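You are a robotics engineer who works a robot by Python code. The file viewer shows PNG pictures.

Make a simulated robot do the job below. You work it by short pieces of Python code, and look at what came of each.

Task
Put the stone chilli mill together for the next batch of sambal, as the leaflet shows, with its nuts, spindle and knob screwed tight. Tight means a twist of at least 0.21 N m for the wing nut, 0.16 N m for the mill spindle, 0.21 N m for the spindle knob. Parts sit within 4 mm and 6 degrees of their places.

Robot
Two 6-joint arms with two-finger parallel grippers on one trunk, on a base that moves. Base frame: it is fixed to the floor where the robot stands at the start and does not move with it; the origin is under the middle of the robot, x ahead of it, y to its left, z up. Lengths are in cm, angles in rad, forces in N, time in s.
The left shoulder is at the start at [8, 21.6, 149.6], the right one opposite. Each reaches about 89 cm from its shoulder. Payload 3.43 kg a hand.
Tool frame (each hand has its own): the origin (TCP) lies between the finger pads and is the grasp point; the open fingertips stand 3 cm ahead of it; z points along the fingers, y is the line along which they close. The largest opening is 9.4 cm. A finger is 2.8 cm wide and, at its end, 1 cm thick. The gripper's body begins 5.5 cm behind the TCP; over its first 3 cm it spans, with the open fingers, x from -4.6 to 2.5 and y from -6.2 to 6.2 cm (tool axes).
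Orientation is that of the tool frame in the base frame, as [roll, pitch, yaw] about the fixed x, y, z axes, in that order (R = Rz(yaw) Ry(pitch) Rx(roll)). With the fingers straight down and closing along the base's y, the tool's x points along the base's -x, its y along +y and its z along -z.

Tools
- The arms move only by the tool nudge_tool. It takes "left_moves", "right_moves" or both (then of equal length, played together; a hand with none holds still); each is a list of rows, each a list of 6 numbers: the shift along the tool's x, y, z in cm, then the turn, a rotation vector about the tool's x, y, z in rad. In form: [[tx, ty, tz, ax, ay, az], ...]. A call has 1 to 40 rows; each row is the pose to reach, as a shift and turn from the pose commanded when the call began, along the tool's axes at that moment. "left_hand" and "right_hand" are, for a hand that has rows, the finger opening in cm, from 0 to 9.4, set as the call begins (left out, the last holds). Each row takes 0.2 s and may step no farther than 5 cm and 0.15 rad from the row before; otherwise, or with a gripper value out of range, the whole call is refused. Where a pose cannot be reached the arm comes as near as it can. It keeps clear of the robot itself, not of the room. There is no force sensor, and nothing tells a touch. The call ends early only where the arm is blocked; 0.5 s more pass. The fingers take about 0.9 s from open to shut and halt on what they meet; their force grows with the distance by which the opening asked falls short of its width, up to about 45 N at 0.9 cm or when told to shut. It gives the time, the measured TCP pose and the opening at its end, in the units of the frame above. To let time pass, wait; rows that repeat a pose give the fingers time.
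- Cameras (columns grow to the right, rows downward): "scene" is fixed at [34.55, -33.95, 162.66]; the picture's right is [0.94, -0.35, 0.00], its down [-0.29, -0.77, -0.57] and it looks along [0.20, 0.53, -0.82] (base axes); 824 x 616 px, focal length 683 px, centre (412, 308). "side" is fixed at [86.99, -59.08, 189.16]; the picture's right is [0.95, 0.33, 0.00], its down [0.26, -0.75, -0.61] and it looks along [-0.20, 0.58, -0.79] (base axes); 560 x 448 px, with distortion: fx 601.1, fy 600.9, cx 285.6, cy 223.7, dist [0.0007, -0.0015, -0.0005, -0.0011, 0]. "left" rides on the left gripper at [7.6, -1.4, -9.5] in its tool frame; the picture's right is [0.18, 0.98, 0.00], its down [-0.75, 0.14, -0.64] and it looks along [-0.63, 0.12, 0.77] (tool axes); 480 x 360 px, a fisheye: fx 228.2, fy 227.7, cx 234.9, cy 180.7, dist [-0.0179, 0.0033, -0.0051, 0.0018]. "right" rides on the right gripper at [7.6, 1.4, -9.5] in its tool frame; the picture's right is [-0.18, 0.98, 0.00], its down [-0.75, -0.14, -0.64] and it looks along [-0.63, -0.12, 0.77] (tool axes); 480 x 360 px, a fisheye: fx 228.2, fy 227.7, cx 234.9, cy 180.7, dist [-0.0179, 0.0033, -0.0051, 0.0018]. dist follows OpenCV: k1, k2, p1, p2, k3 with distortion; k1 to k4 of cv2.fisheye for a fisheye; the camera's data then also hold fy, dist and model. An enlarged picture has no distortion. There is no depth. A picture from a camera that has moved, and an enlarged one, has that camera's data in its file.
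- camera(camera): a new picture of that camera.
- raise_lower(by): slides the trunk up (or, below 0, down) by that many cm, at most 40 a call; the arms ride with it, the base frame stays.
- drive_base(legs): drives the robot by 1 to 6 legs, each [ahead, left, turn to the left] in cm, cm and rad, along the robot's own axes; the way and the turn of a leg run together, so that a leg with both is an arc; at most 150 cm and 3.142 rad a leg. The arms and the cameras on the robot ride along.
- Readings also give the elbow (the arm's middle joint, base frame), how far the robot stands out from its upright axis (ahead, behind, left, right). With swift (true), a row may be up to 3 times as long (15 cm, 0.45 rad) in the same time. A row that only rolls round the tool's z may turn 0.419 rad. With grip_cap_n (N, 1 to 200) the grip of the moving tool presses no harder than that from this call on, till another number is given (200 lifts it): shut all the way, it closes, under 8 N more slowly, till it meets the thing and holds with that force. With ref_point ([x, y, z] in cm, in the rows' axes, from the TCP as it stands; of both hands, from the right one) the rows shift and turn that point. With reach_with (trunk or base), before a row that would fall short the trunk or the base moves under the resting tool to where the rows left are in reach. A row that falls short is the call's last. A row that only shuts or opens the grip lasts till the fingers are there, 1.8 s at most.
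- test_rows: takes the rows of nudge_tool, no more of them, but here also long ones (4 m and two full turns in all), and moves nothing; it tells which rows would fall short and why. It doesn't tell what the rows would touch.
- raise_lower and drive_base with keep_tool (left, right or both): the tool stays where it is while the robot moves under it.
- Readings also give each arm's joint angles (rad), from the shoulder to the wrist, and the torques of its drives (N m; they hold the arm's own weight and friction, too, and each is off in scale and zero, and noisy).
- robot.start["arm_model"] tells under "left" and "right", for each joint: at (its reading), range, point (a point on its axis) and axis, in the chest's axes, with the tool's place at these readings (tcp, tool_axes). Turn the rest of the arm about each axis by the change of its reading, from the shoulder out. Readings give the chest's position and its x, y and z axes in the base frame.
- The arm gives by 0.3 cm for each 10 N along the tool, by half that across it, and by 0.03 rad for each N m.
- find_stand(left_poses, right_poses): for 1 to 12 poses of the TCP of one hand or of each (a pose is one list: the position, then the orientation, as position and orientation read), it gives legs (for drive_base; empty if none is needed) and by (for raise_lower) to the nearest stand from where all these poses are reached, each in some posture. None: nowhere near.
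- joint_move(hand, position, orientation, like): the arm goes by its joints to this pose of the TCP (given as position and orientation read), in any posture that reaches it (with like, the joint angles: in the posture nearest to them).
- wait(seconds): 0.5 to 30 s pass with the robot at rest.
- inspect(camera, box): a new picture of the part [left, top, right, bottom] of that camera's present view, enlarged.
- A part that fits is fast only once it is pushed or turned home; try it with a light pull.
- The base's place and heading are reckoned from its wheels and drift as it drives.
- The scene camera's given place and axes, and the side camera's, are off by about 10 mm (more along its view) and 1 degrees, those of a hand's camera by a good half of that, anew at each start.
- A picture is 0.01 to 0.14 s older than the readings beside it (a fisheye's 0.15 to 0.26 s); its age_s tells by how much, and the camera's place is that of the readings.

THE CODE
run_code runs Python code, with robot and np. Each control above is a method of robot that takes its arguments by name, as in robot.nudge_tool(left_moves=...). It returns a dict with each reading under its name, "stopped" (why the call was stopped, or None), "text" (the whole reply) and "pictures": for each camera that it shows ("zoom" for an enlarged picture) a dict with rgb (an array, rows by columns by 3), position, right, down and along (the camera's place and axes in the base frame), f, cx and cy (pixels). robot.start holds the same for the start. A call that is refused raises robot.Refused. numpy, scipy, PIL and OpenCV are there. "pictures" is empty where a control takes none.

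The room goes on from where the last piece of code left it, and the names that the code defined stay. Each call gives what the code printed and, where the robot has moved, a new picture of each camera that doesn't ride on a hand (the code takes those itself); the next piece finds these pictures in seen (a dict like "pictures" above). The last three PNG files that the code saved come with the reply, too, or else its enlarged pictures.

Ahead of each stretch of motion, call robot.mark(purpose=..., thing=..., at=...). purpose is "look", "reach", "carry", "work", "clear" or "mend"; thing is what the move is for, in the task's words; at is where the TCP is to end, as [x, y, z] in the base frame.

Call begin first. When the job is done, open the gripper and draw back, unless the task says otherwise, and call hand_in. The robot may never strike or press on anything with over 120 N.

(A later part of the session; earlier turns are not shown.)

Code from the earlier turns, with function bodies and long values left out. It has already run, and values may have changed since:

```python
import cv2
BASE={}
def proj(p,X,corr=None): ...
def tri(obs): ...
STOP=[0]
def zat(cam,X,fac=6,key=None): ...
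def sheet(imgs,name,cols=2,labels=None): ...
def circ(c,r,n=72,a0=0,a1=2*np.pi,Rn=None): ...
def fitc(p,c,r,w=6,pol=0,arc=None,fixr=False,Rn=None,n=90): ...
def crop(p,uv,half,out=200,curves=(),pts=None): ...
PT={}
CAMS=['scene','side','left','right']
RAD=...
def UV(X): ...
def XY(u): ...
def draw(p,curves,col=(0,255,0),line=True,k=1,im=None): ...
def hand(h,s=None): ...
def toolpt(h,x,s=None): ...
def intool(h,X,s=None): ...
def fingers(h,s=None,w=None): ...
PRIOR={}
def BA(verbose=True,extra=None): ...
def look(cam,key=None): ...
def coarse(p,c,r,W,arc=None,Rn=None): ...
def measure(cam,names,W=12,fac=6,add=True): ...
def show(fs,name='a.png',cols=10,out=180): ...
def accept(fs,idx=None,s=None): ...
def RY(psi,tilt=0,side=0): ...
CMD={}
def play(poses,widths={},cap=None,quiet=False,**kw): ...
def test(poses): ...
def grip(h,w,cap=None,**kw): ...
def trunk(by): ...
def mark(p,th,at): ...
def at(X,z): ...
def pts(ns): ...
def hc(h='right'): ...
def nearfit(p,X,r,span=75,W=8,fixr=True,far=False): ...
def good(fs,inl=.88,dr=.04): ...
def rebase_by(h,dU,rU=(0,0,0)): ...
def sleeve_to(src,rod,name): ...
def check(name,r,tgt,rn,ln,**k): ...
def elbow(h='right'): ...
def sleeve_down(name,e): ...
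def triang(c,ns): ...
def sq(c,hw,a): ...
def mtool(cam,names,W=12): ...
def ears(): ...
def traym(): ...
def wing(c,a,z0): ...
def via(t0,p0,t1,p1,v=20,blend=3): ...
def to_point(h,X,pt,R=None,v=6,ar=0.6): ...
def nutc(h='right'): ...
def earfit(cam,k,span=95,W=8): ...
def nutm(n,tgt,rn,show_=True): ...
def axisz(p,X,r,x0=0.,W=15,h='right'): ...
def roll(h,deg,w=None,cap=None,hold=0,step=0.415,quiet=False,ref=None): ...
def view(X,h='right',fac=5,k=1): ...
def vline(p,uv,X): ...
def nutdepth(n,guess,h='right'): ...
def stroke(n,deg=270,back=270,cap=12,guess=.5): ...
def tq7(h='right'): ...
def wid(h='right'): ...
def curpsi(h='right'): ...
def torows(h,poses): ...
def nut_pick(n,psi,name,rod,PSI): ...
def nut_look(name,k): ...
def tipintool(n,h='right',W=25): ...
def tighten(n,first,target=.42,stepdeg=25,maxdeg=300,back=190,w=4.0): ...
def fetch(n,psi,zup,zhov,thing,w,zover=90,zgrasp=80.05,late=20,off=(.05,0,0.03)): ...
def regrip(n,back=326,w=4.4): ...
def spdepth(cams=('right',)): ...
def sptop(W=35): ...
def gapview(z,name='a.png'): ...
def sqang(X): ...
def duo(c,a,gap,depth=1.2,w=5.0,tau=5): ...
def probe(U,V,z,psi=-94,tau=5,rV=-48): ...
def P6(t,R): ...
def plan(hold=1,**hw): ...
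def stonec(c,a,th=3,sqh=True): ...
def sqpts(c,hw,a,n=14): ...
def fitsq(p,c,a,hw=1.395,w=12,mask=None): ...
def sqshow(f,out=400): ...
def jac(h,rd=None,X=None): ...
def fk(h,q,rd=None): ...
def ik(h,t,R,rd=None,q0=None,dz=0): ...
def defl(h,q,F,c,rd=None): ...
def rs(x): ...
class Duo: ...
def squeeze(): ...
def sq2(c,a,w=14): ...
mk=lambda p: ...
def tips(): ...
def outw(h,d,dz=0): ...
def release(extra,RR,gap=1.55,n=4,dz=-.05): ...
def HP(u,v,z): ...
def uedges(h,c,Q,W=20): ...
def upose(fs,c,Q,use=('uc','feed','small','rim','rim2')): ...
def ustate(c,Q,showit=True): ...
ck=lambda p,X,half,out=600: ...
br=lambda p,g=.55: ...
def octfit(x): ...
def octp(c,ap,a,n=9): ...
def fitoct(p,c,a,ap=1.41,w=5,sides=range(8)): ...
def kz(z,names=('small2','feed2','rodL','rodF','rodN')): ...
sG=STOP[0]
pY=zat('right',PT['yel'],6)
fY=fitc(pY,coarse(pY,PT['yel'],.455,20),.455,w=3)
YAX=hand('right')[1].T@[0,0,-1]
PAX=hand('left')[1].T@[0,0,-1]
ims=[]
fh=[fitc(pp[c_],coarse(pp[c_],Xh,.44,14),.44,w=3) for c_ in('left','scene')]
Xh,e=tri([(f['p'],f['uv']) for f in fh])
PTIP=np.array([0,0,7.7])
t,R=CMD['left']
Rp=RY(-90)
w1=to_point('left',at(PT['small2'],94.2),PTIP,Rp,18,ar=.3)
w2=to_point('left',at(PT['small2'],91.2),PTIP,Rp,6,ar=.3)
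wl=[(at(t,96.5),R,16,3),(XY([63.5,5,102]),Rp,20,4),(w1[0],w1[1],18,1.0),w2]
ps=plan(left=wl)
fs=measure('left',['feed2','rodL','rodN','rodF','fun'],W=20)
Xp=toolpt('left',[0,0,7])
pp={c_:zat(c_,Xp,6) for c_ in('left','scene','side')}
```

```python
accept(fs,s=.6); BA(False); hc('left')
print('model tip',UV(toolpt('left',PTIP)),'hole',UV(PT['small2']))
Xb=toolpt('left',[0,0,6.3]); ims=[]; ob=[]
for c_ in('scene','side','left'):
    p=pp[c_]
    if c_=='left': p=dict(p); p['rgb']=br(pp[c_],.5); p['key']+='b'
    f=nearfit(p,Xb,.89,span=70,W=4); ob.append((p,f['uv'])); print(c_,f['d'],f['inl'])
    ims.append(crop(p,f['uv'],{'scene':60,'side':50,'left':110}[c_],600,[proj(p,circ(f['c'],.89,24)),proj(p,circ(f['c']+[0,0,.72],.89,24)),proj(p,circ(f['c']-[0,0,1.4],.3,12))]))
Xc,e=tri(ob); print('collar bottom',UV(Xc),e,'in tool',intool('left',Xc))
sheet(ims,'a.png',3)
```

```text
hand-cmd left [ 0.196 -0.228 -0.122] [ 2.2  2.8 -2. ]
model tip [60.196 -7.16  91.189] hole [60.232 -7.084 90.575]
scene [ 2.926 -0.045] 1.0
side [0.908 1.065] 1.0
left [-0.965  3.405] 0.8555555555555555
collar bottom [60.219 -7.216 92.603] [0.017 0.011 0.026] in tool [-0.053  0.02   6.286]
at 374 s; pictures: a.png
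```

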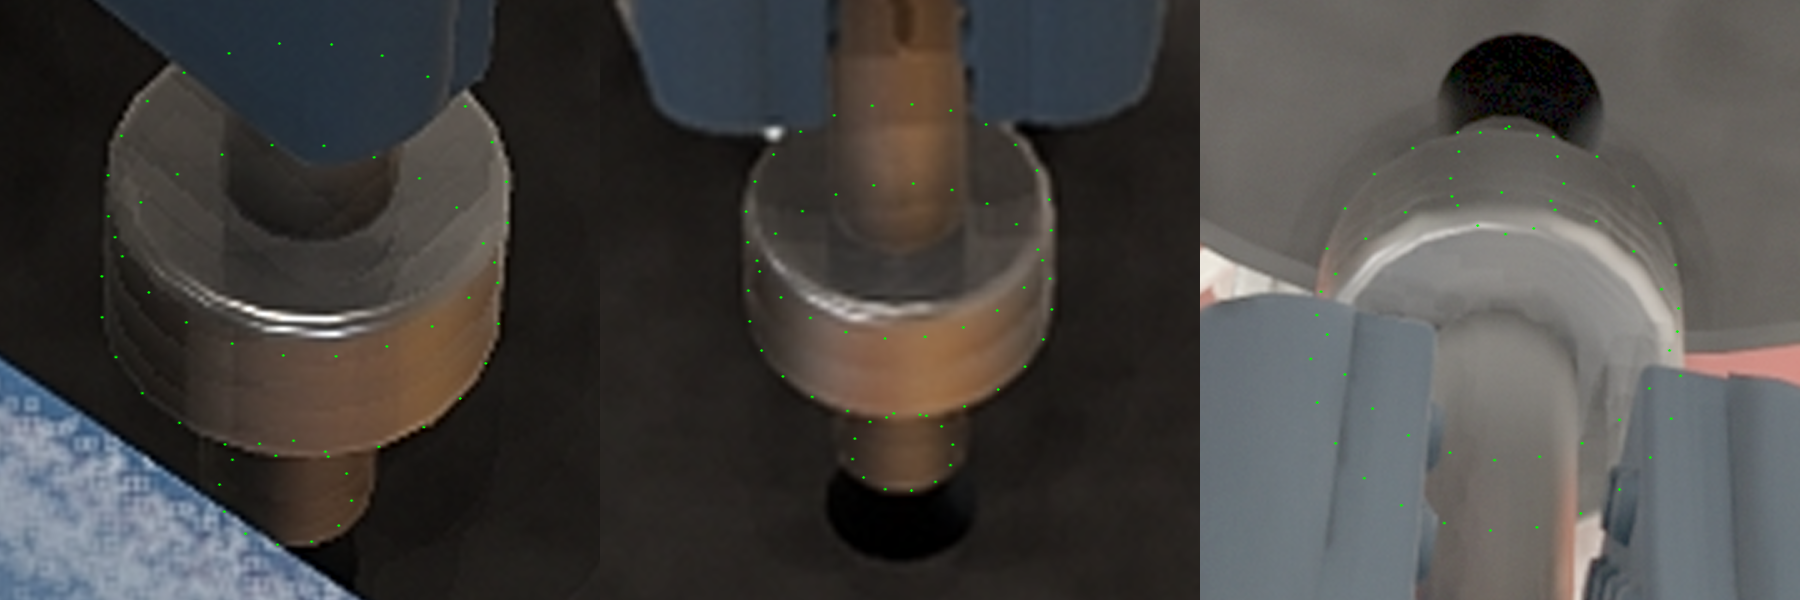

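```python
PT['@Lc']=intool('left',Xc); RAD['@Lc']=.89
t,R=CMD['left']; e=XY([.012,.125,0])
ps=plan(left=[(t+e+[0,0,-.25],R,1.5,.1),(t+e+[0,0,-1.45],R,2.5)]); play(ps)
def pinz(W=8,landm=('feed2','rodN','rodF')):
    for c_ in('left','scene','side'): look(c_)
    fs=measure('left',list(landm),W=25); accept(fs,good(fs,.85),s=.6); BA(False); hc('left')
    Xb=toolpt('left',PT['@Lc']); ims=[]; ob=[]
    for c_ in('scene','side','left'):
        p=zat(c_,Xb,6)
        if c_=='left': p=dict(p); p['rgb']=br(p,.5); p['key']+='b'
        f=nearfit(p,Xb,.89,span=70,W=W if c_=='left' else 4)
        if f and f['inl']>.7: ob.append((p,f['uv']))
        ims.append(crop(p,proj(p,Xb)[0],{'scene':60,'side':50,'left':110}[c_],600,[proj(p,circ(f['c'] if f else Xb,.89,24))]))
    print('by hand',UV(Xb))
    if len(ob)>1: X,e=tri(ob); print('collar bottom',UV(X),e,len(ob),'in tool',intool('left',X))
    sheet(ims,'a.png',3)
pinz()
```

```text
t=375.2 left UV [60.21 -7.06 97.7 ] psi -90.0 err [ 0.18 -0.24  0.14] [ 2.  1. -1.] w 0.67 q [-0.574, 0.304, 0.0, 1.454, 0.0, -1.758, -0.986] tq [0.38, 12.14, -0.44, 6.57, 0.04, 0.32, -0.1] chest 149.43
hand-cmd left [ 0.239 -0.268  0.283] [ 1.2  2.  -1.7]
by hand [60.279 -7.137 91.558]
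collar bottom [60.251 -7.16  91.49 ] [0.002 0.002] 2 in tool [-0.076 -0.007  6.354]
at 375 s; pictures: scene, side, a.png
```

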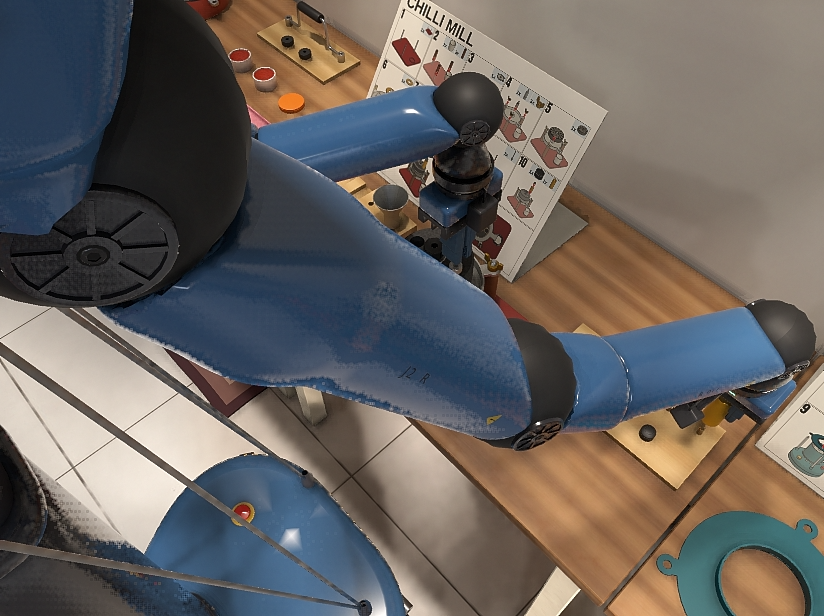

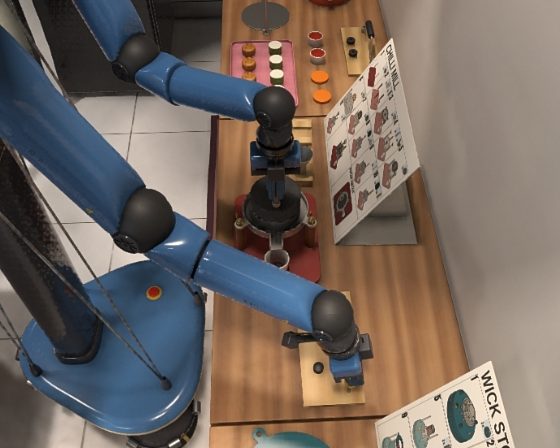

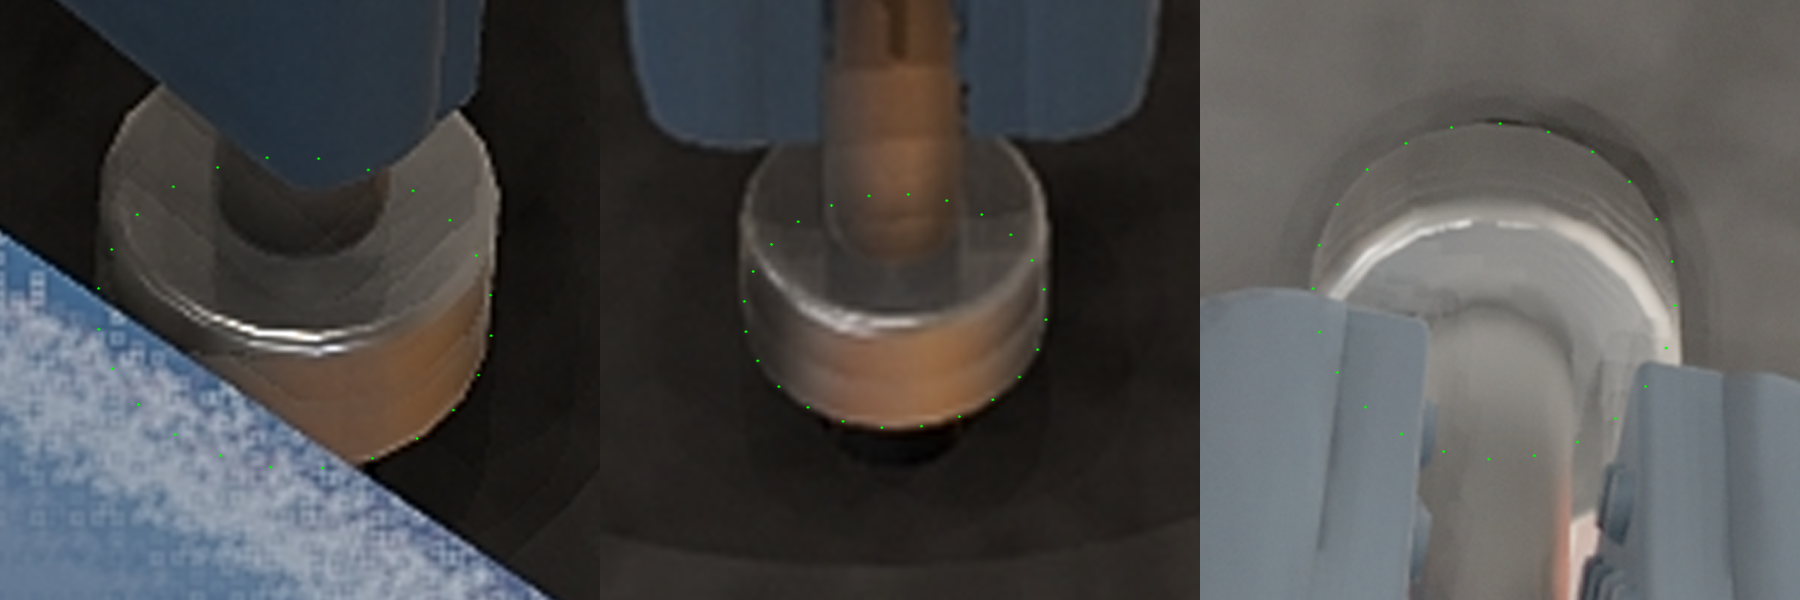

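```python
mark('work','handle pin',CMD['left'][0]-[0,0,1.1])
t,R=CMD['left']; e=XY([-.03,.08,0])
play(plan(left=[(t+e+[0,0,-.15],R,1.5,.1),(t+e+[0,0,-1.15],R,2)]))
pinz()
```

```text
t=376.3 left UV [60.11 -7.09 97.15] psi -90.1 err [ 0.11 -0.35  0.74] [-1. -6. -3.] w 0.67 q [-0.576, 0.304, 0.0, 1.435, -0.002, -1.735, -0.986] tq [-0.2, 7.33, 0.2, 2.8, 0.11, 0.3, -0.12] chest 149.45
hand-cmd left [ 0.222 -0.325  0.783] [-2.  -4.3 -2.8]
by hand [60.272 -7.134 90.908]
collar bottom [60.247 -7.131 90.882] [0.002 0.002] 2 in tool [-0.051 -0.005  6.312]
at 376 s; pictures: scene, side, a.png
```

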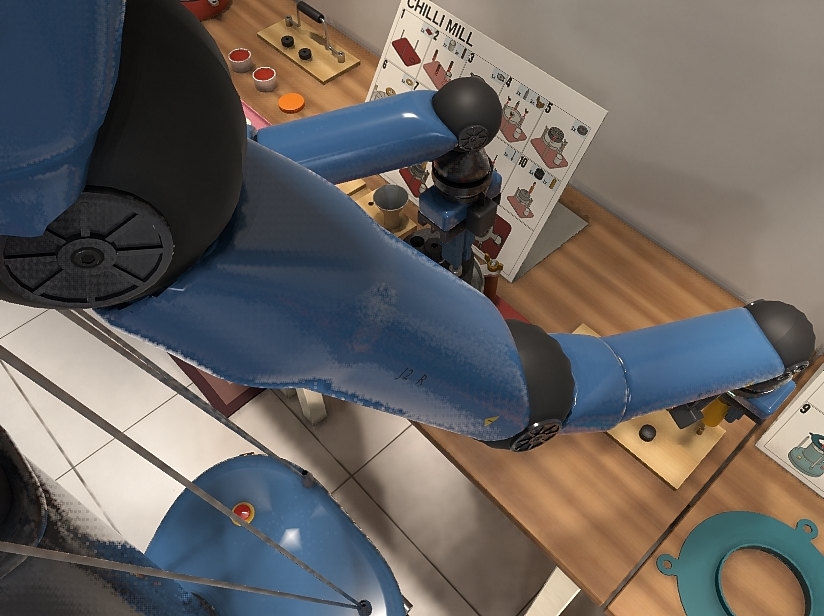

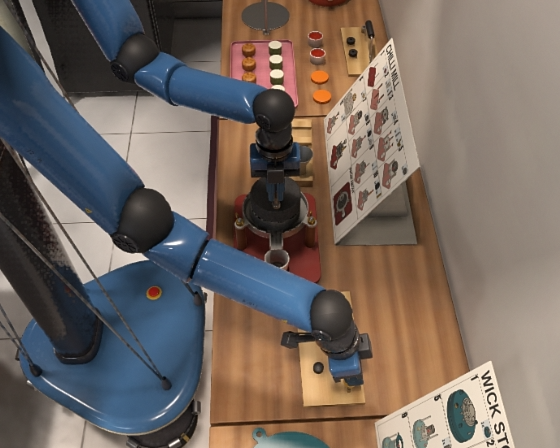

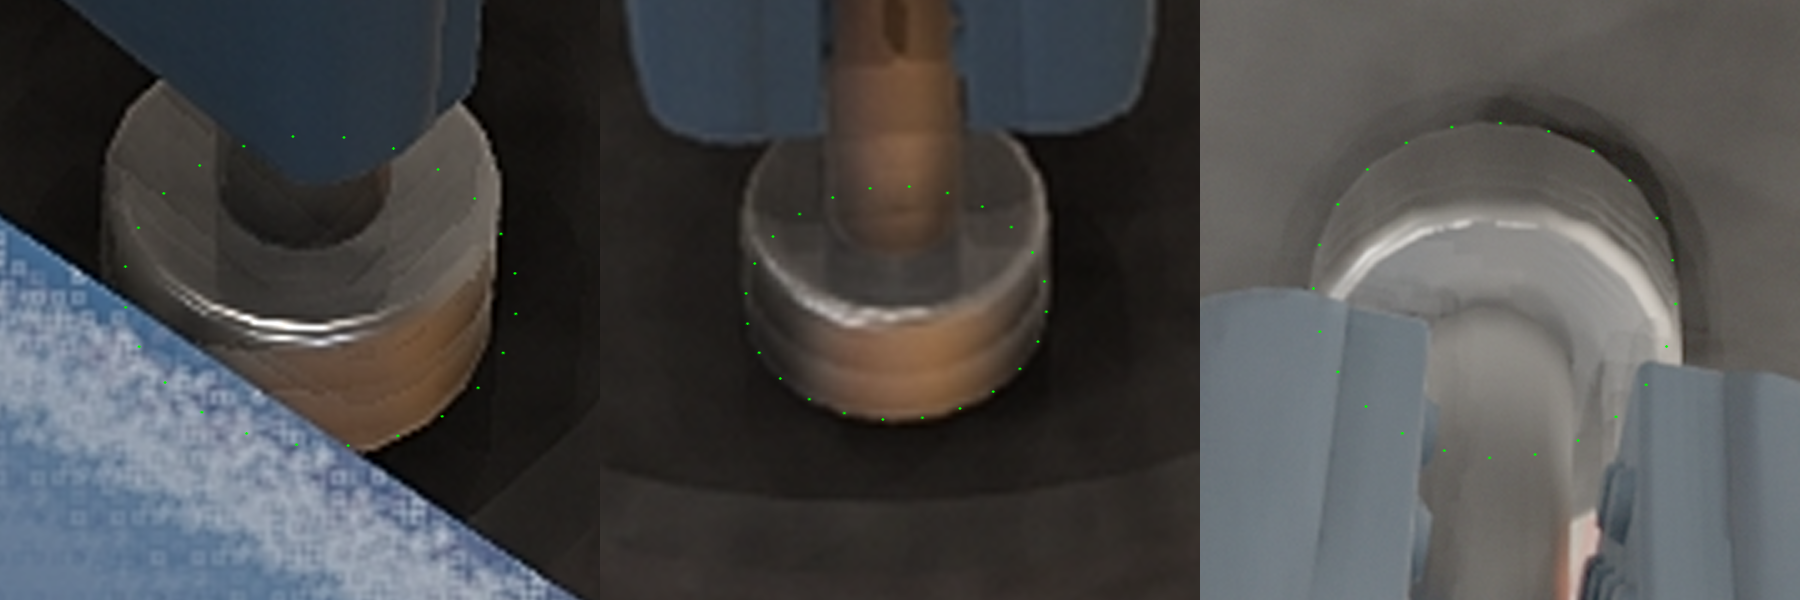

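```python
t,R=CMD['left']; play(plan(left=[(t+XY([-.02,.02,-.7]),R,2)]))
pinz()
```

```text
t=377.0 left UV [60.25 -6.94 96.78] psi -90.0 err [ 0.28 -0.22  1.07] [-1. -7. -1.] w 0.67 q [-0.576, 0.304, 0.0, 1.422, -0.002, -1.721, -0.986] tq [-0.88, 3.83, -0.23, -0.03, 0.18, 0.31, -0.08] chest 149.44
hand-cmd left [ 0.254 -0.34   1.063] [-1.2 -4.8 -2. ]
by hand [60.287 -7.124 90.488]
collar bottom [60.264 -7.064 90.675] [0.008 0.008] 2 in tool [ 0.006 -0.002  6.099]
at 377 s; pictures: scene, side, a.png
```

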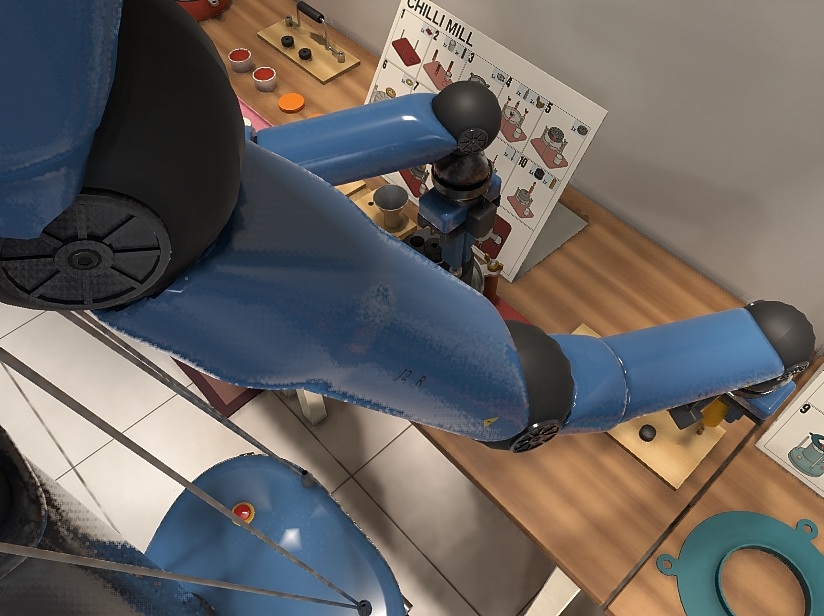

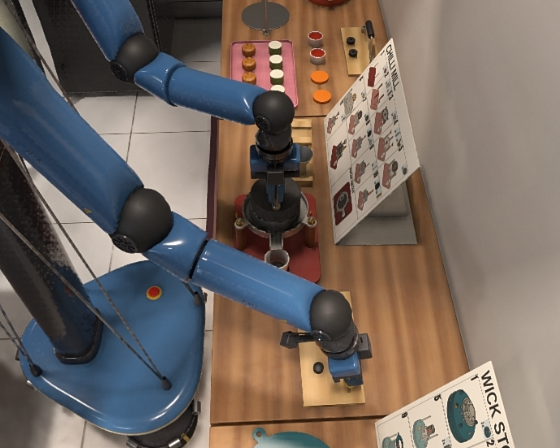

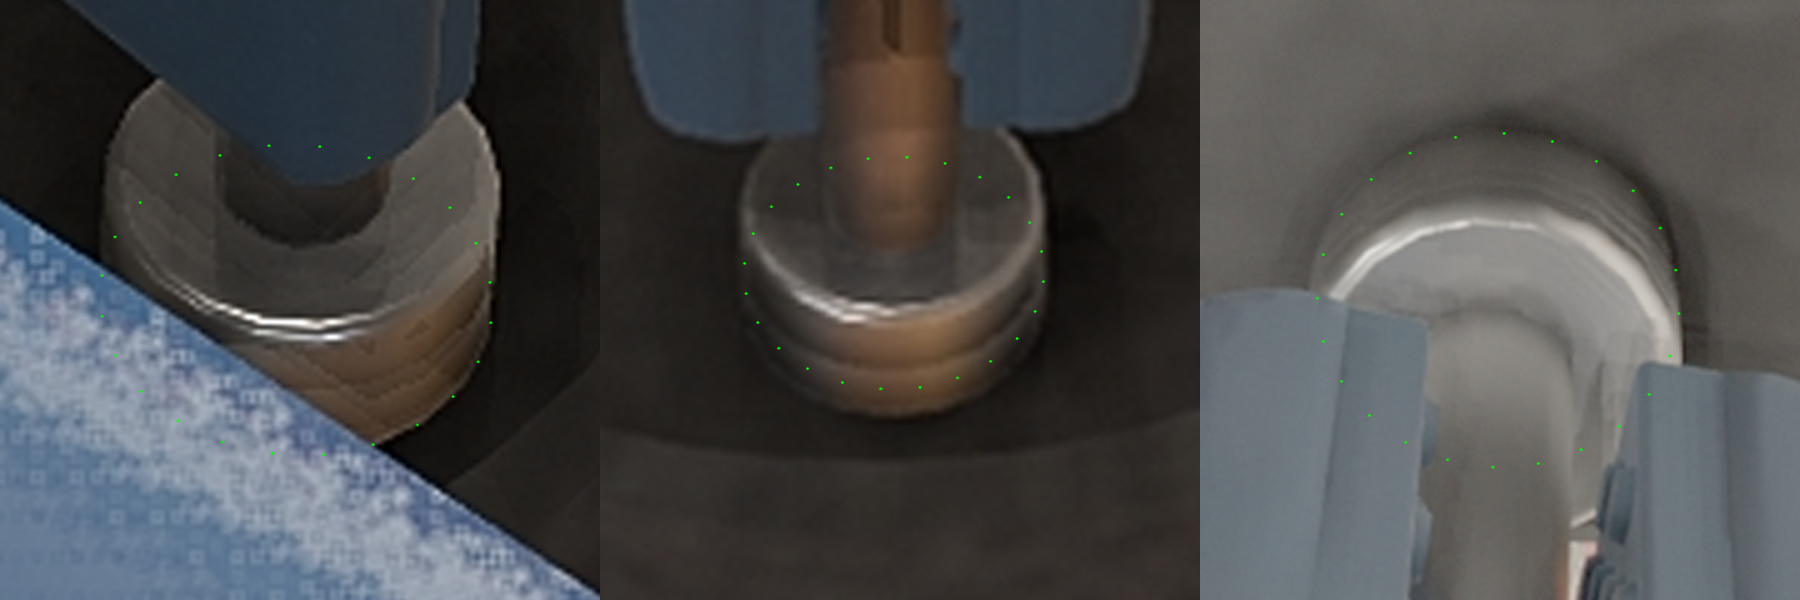

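```python
Xr=at(PT['small2'],91); pa0=zat('side',Xr,6); pb0=zat('scene',Xr,6)
t,R=CMD['left']; play(plan(left=[(t+XY([-.02,.03,-.4]),R,2)]))
look('side'); look('scene'); pa1=zat('side',Xr,6); pb1=zat('scene',Xr,6)
def shiftof(p0,p1,X,half):
    uv=proj(p0,X)[0]; a=cv2.cvtColor(crop(p0,uv,half,int(half*8)),cv2.COLOR_RGB2GRAY).astype(np.float32); b=cv2.cvtColor(crop(p1,uv,half*1.5,int(half*12)),cv2.COLOR_RGB2GRAY).astype(np.float32)
    m=cv2.matchTemplate(b,a,cv2.TM_CCOEFF_NORMED); j=np.unravel_index(m.argmax(),m.shape); d=(np.array(j[::-1])-half*2)/4
    pz=proj(p0,X+[0,0,1])[0]-uv; return d,round(float(d@pz/(pz@pz)),3),round(float(m.max()),3)
print('collar moved',shiftof(pa0,pa1,Xr,24),'stone edge',shiftof(pa0,pa1,at(PT['small2'],90)+XY([0,-1.5,0]),16))
sheet([crop(p,proj(p,Xr)[0],60,480) for p in(pa0,pa1,pb0,pb1)],'a.png',4)
```

```text
t=377.7 left UV [60.25 -6.94 96.76] psi -90.0 err [ 0.3  -0.25  1.45] [ 1. -8. -1.] w 0.67 q [-0.574, 0.304, 0.0, 1.419, -0.002, -1.719, -0.988] tq [0.31, 0.33, -0.13, -2.68, 0.01, 0.33, -0.04] chest 149.43
collar moved (array([0.  , 0.25]), -0.014, 0.987) stone edge (array([0.25, 0.5 ]), -0.029, 0.96)
at 378 s; pictures: scene, side, a.png
```

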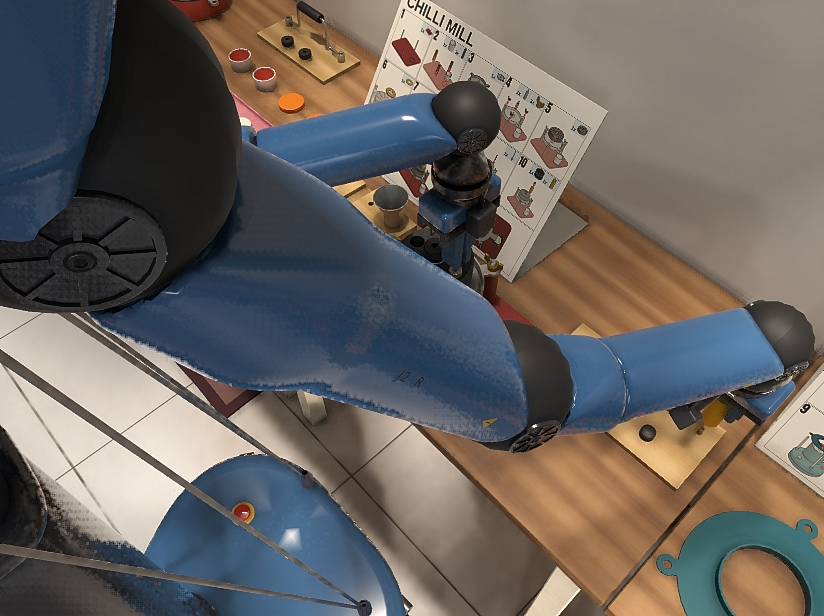

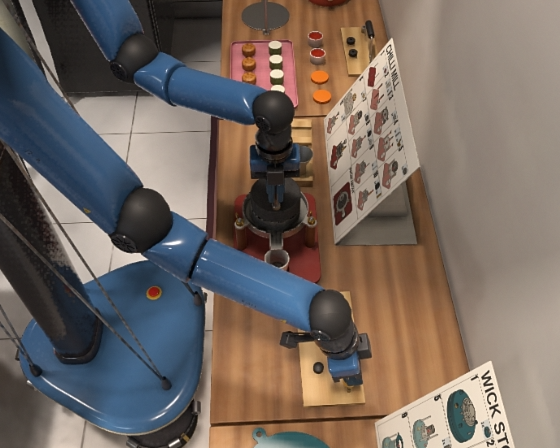

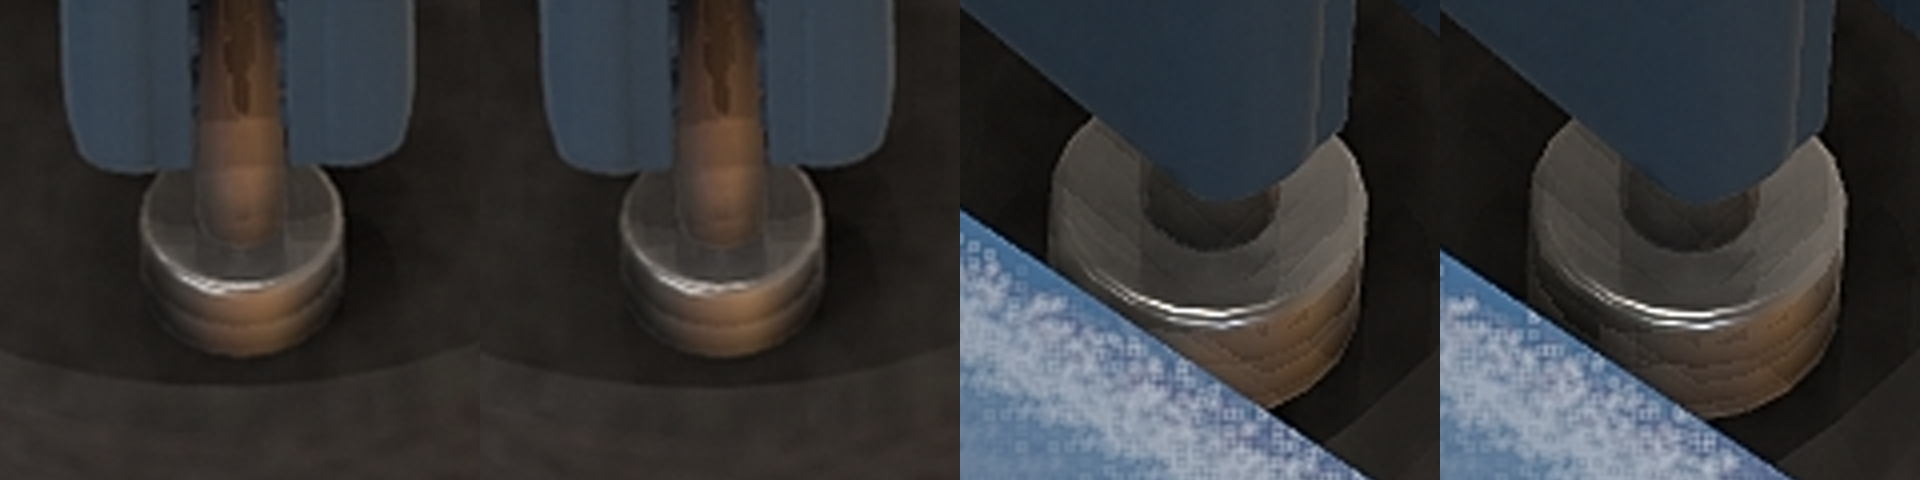

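```python
t,R=CMD['left']; play(plan(left=[(t+XY([.06,-.07,1.8]),R,4)]))
look('side'); look('scene'); pa2=zat('side',Xr,6); pb2=zat('scene',Xr,6)
print('collar moved',shiftof(pa1,pa2,Xr,24),'stone edge',shiftof(pa1,pa2,at(PT['small2'],90)+XY([0,-1.5,0]),16))
sheet([crop(p,proj(p,Xr)[0],60,480) for p in(pa1,pa2,pb1,pb2)],'a.png',4)
# funnel geometry from stored pictures
for c_ in CAMS: look(c_)
pF=zat('side',at(PT['fun'],81.5),6); pF2=zat('scene',at(PT['fun'],81.5),6)
sheet([draw(pF,[circ(PT['fun'],2.82)],k=1.5),draw(pF2,[circ(PT['fun'],2.82)])],'b.png',2); pts(['fun'])
```

```text
t=378.9 left UV [60.01 -7.03 96.92] psi -90.2 err [-0.   -0.27 -0.19] [-1. -1. -4.] w 0.67 q [-0.576, 0.293, 0.0, 1.445, 0.0, -1.737, -0.988] tq [-0.03, 15.04, -0.35, 8.74, 0.11, -0.16, 0.02] chest 149.38
collar moved (array([-4.75, -5.25]), 0.297, 0.977) stone edge (array([-6.  , -6.75]), 0.388, 0.953)
fun UV [66.953 13.837 84.695] [0.022 0.032 0.039]
at 379 s; pictures: scene, side, a.png, b.png
```

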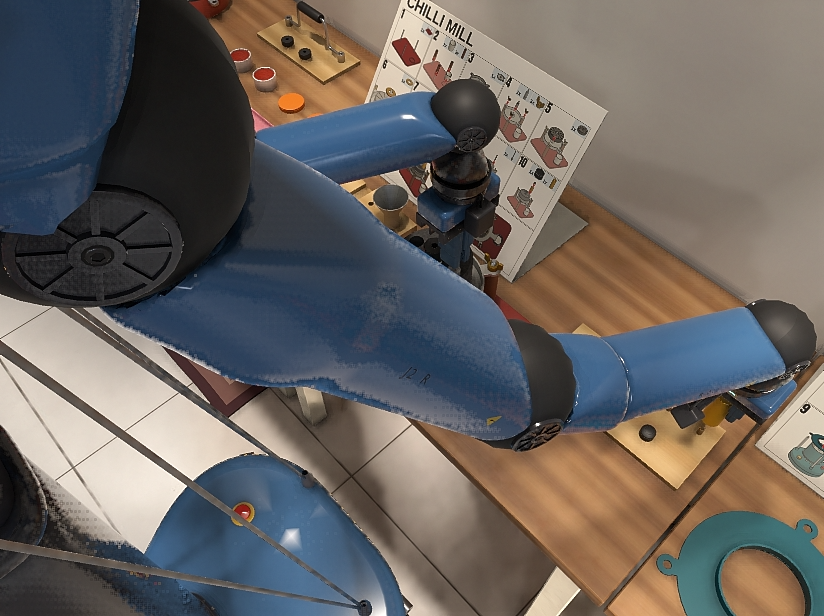

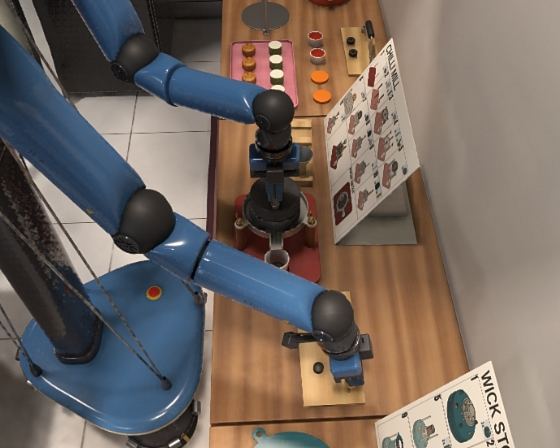

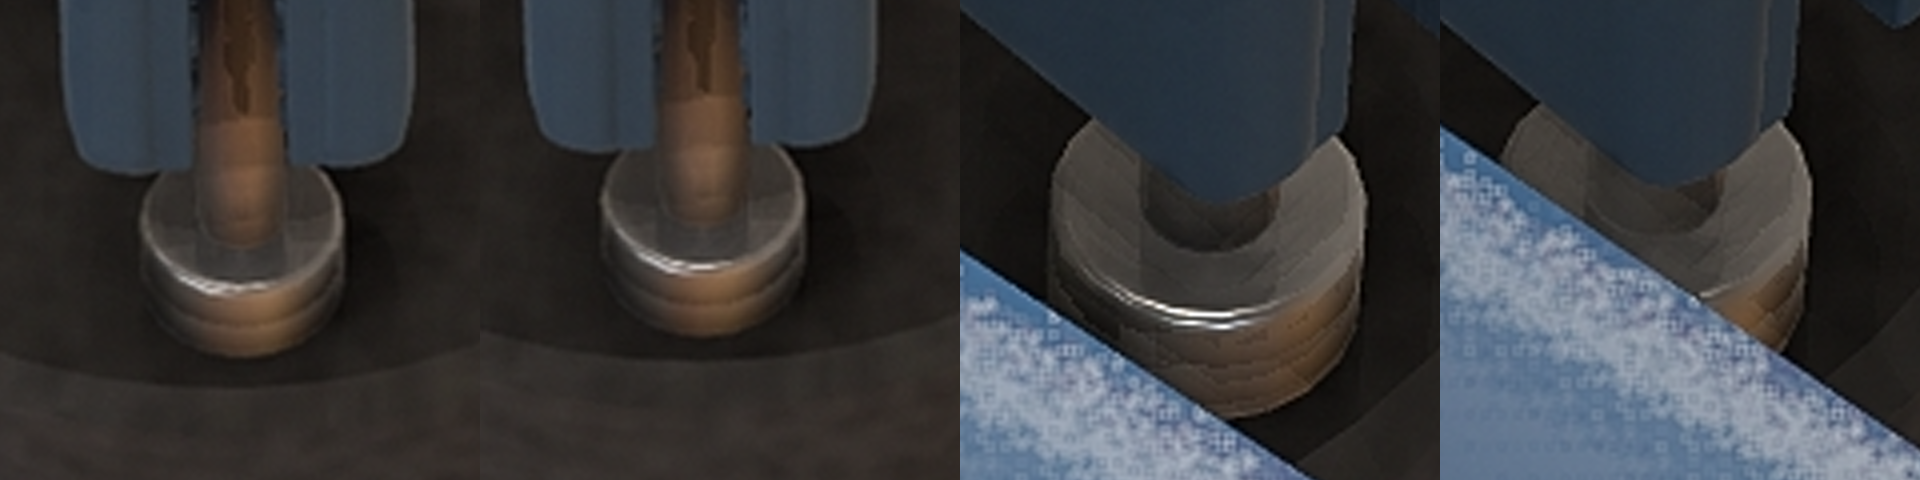

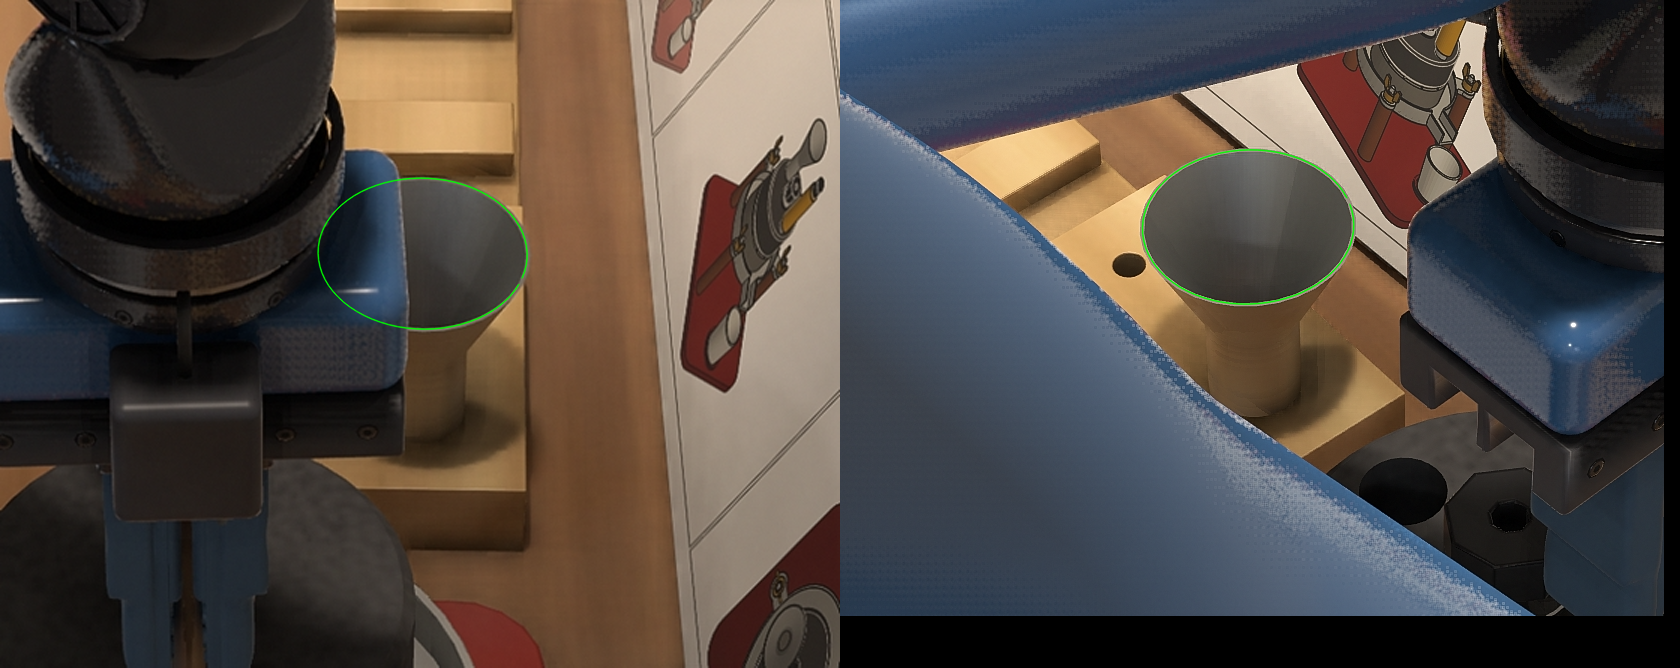

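```python
t,R=CMD['left']; play(plan(left=[(t+XY([.2,0,-.25]),R,1.5)]))
def stone_now(save=False):
    for c_ in('left','scene','side'): look(c_)
    fl=measure('left',['rodN','rodF','rodL'],W=25); accept(fl,good(fl,.85,.02),s=.6); BA(False)
    f=measure('scene',['feed2'],W=12)+measure('left',['feed2'],W=25)+measure('side',['feed2'],W=12); f=[g for g in f if g['inl']>.7]
    for g in f: print(' feed by',g['p']['cam'],UV(g['c']).round(3),round(g['inl'],2))
    return f
f=stone_now()
pa3=zat('side',Xr,6); print('collar vs pressed',shiftof(pa1,pa3,Xr,24),'stone edge',shiftof(pa1,pa3,at(PT['small2'],90)+XY([0,-1.5,0]),16))
print('collar by hand',UV(toolpt('left',PT['@Lc'])))
sheet([crop(p,proj(p,Xr)[0],60,480) for p in(pa1,pa3)],'a.png',2)
```

```text
t=379.7 left UV [60.28 -6.88 96.77] psi -90.0 err [ 0.06 -0.12 -0.09] [-1.  7. -1.] w 0.67 q [-0.569, 0.302, 0.0, 1.429, 0.005, -1.735, -0.99] tq [0.53, 13.77, -0.43, 8.91, -0.58, 0.36, -0.18] chest 149.4
 feed by scene [60.264  0.593 90.584] 0.83
 feed by left [60.286  0.584 90.584] 1.0
collar vs pressed (array([ 0.25, -4.25]), 0.236, 0.972) stone edge (array([-0.5 , -5.25]), 0.297, 0.961)
collar by hand [60.214 -7.033 90.527]
at 380 s; pictures: scene, side, a.png
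```

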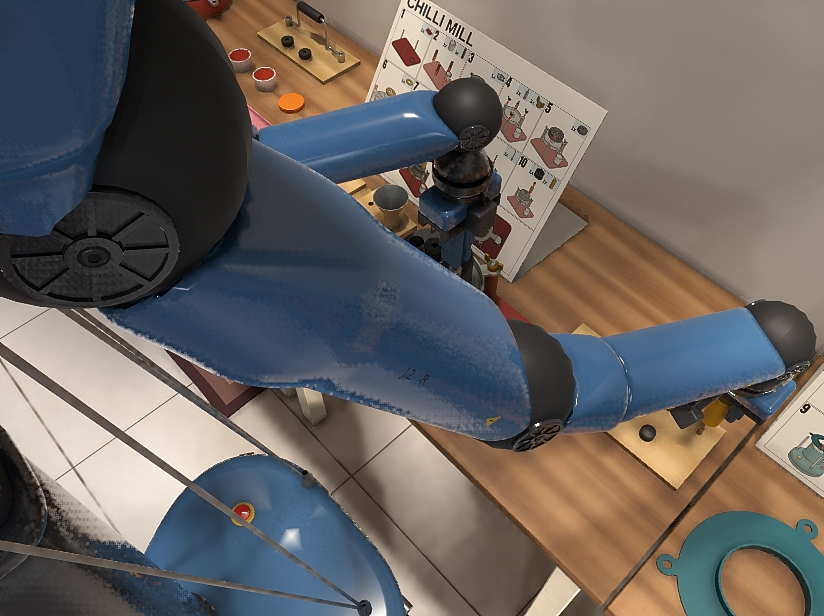

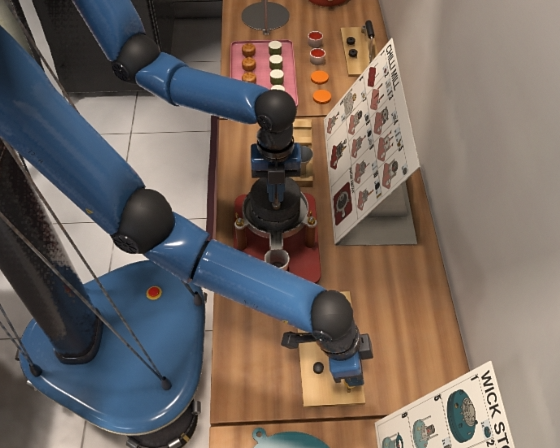

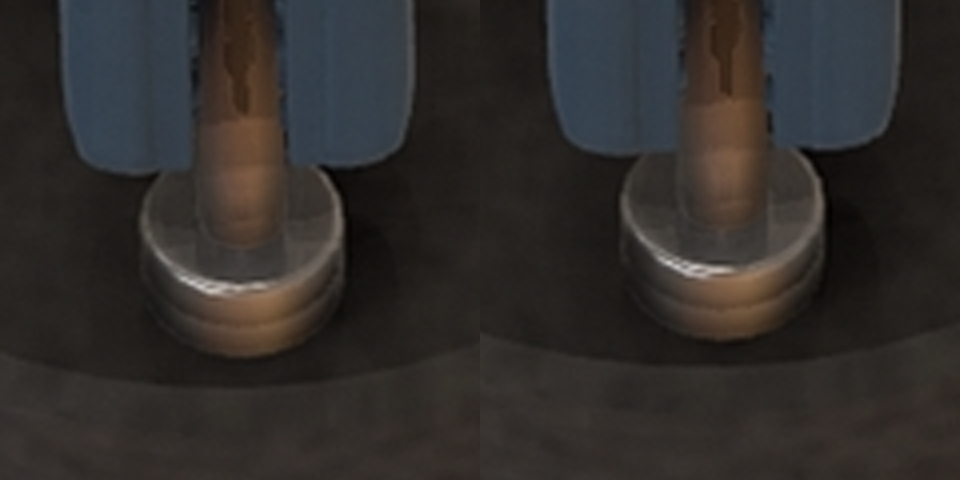

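```python
mark('clear','handle pin',CMD['left'][0]+XY([0,4,1]))
grip('left',2.2)
t,R=CMD['left']; hovF=at(PT['fun'],89.3)
mark('reach','funnel',at(PT['fun'],86.5))
wl=[(t+XY([0,5,.7]),R,16,2),(XY([63.8,7.5,96.3]),R,20,3),(at(hovF,92.5)-XY([.3,.6,0]),R,16,2),(hovF,R,10)]
ps=plan(left=wl); print(len(ps['left']),test(ps))
for l in ps['left']: print(UV(l[0]).round(1),end=' | ')
play(ps,{'left':7.0})
for c_ in CAMS: look(c_)
PT['pin2']=XY([60.23,-7.05,98.87]); RAD['pin2']=.285; PT['feed3']=PT['feed2'].copy(); RAD['feed3']=1.04; PRIOR['feed3']=(PT['feed2'].copy(),np.array([1,1,.03]))
fs=measure('scene',['pin2','feed3'],W=14)+measure('side',['pin2','feed3'],W=14)+measure('left',['fun'],W=20)
show(fs,'b.png',out=240)
sheet([draw(BASE['left'],fingers('left')+[circ(PT['fun'],2.82)],k=1.6),zat('side',at(PT['pin2'],94),6),zat('scene',at(PT['pin2'],95),6)],'a.png',2)
```

```text
t=380.7 left UV [60.29 -6.83 96.73] psi -89.8 err [ 0.07 -0.07 -0.13] [4. 1. 2.] w 2.15 q [-0.574, 0.3, 0.0, 1.431, -0.003, -1.733, -0.988] tq [-0.26, 13.52, -0.3, 7.8, -0.03, 0.07, -0.01] chest 149.4
11 every row is in reach
[60.2 -6.  97. ] | [60.2 -3.7 97.3] | [60.7 -0.5 97.4] | [62.   2.9 96.9] | [63.4  6.3 96.4] | [64.6  9.1 95.2] | [65.7 11.4 93.7] | [66.6 13.1 91.9] | [66.9 13.7 90.1] | [67.  13.8 89.3] | [67.  13.8 89.3] | t=383.1 left UV [67.01 13.83 89.24] psi -89.8 err [ 0.06 -0.   -0.06] [4. 1. 2.] w 7.05 q [-0.094, 0.295, 0.0, 1.199, -0.003, -1.494, -1.464] tq [-0.08, 12.88, -0.04, 7.86, 0.03, 0.09, -0.01] chest 149.4
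at 383 s; pictures: scene, side, b.png, a.png
```

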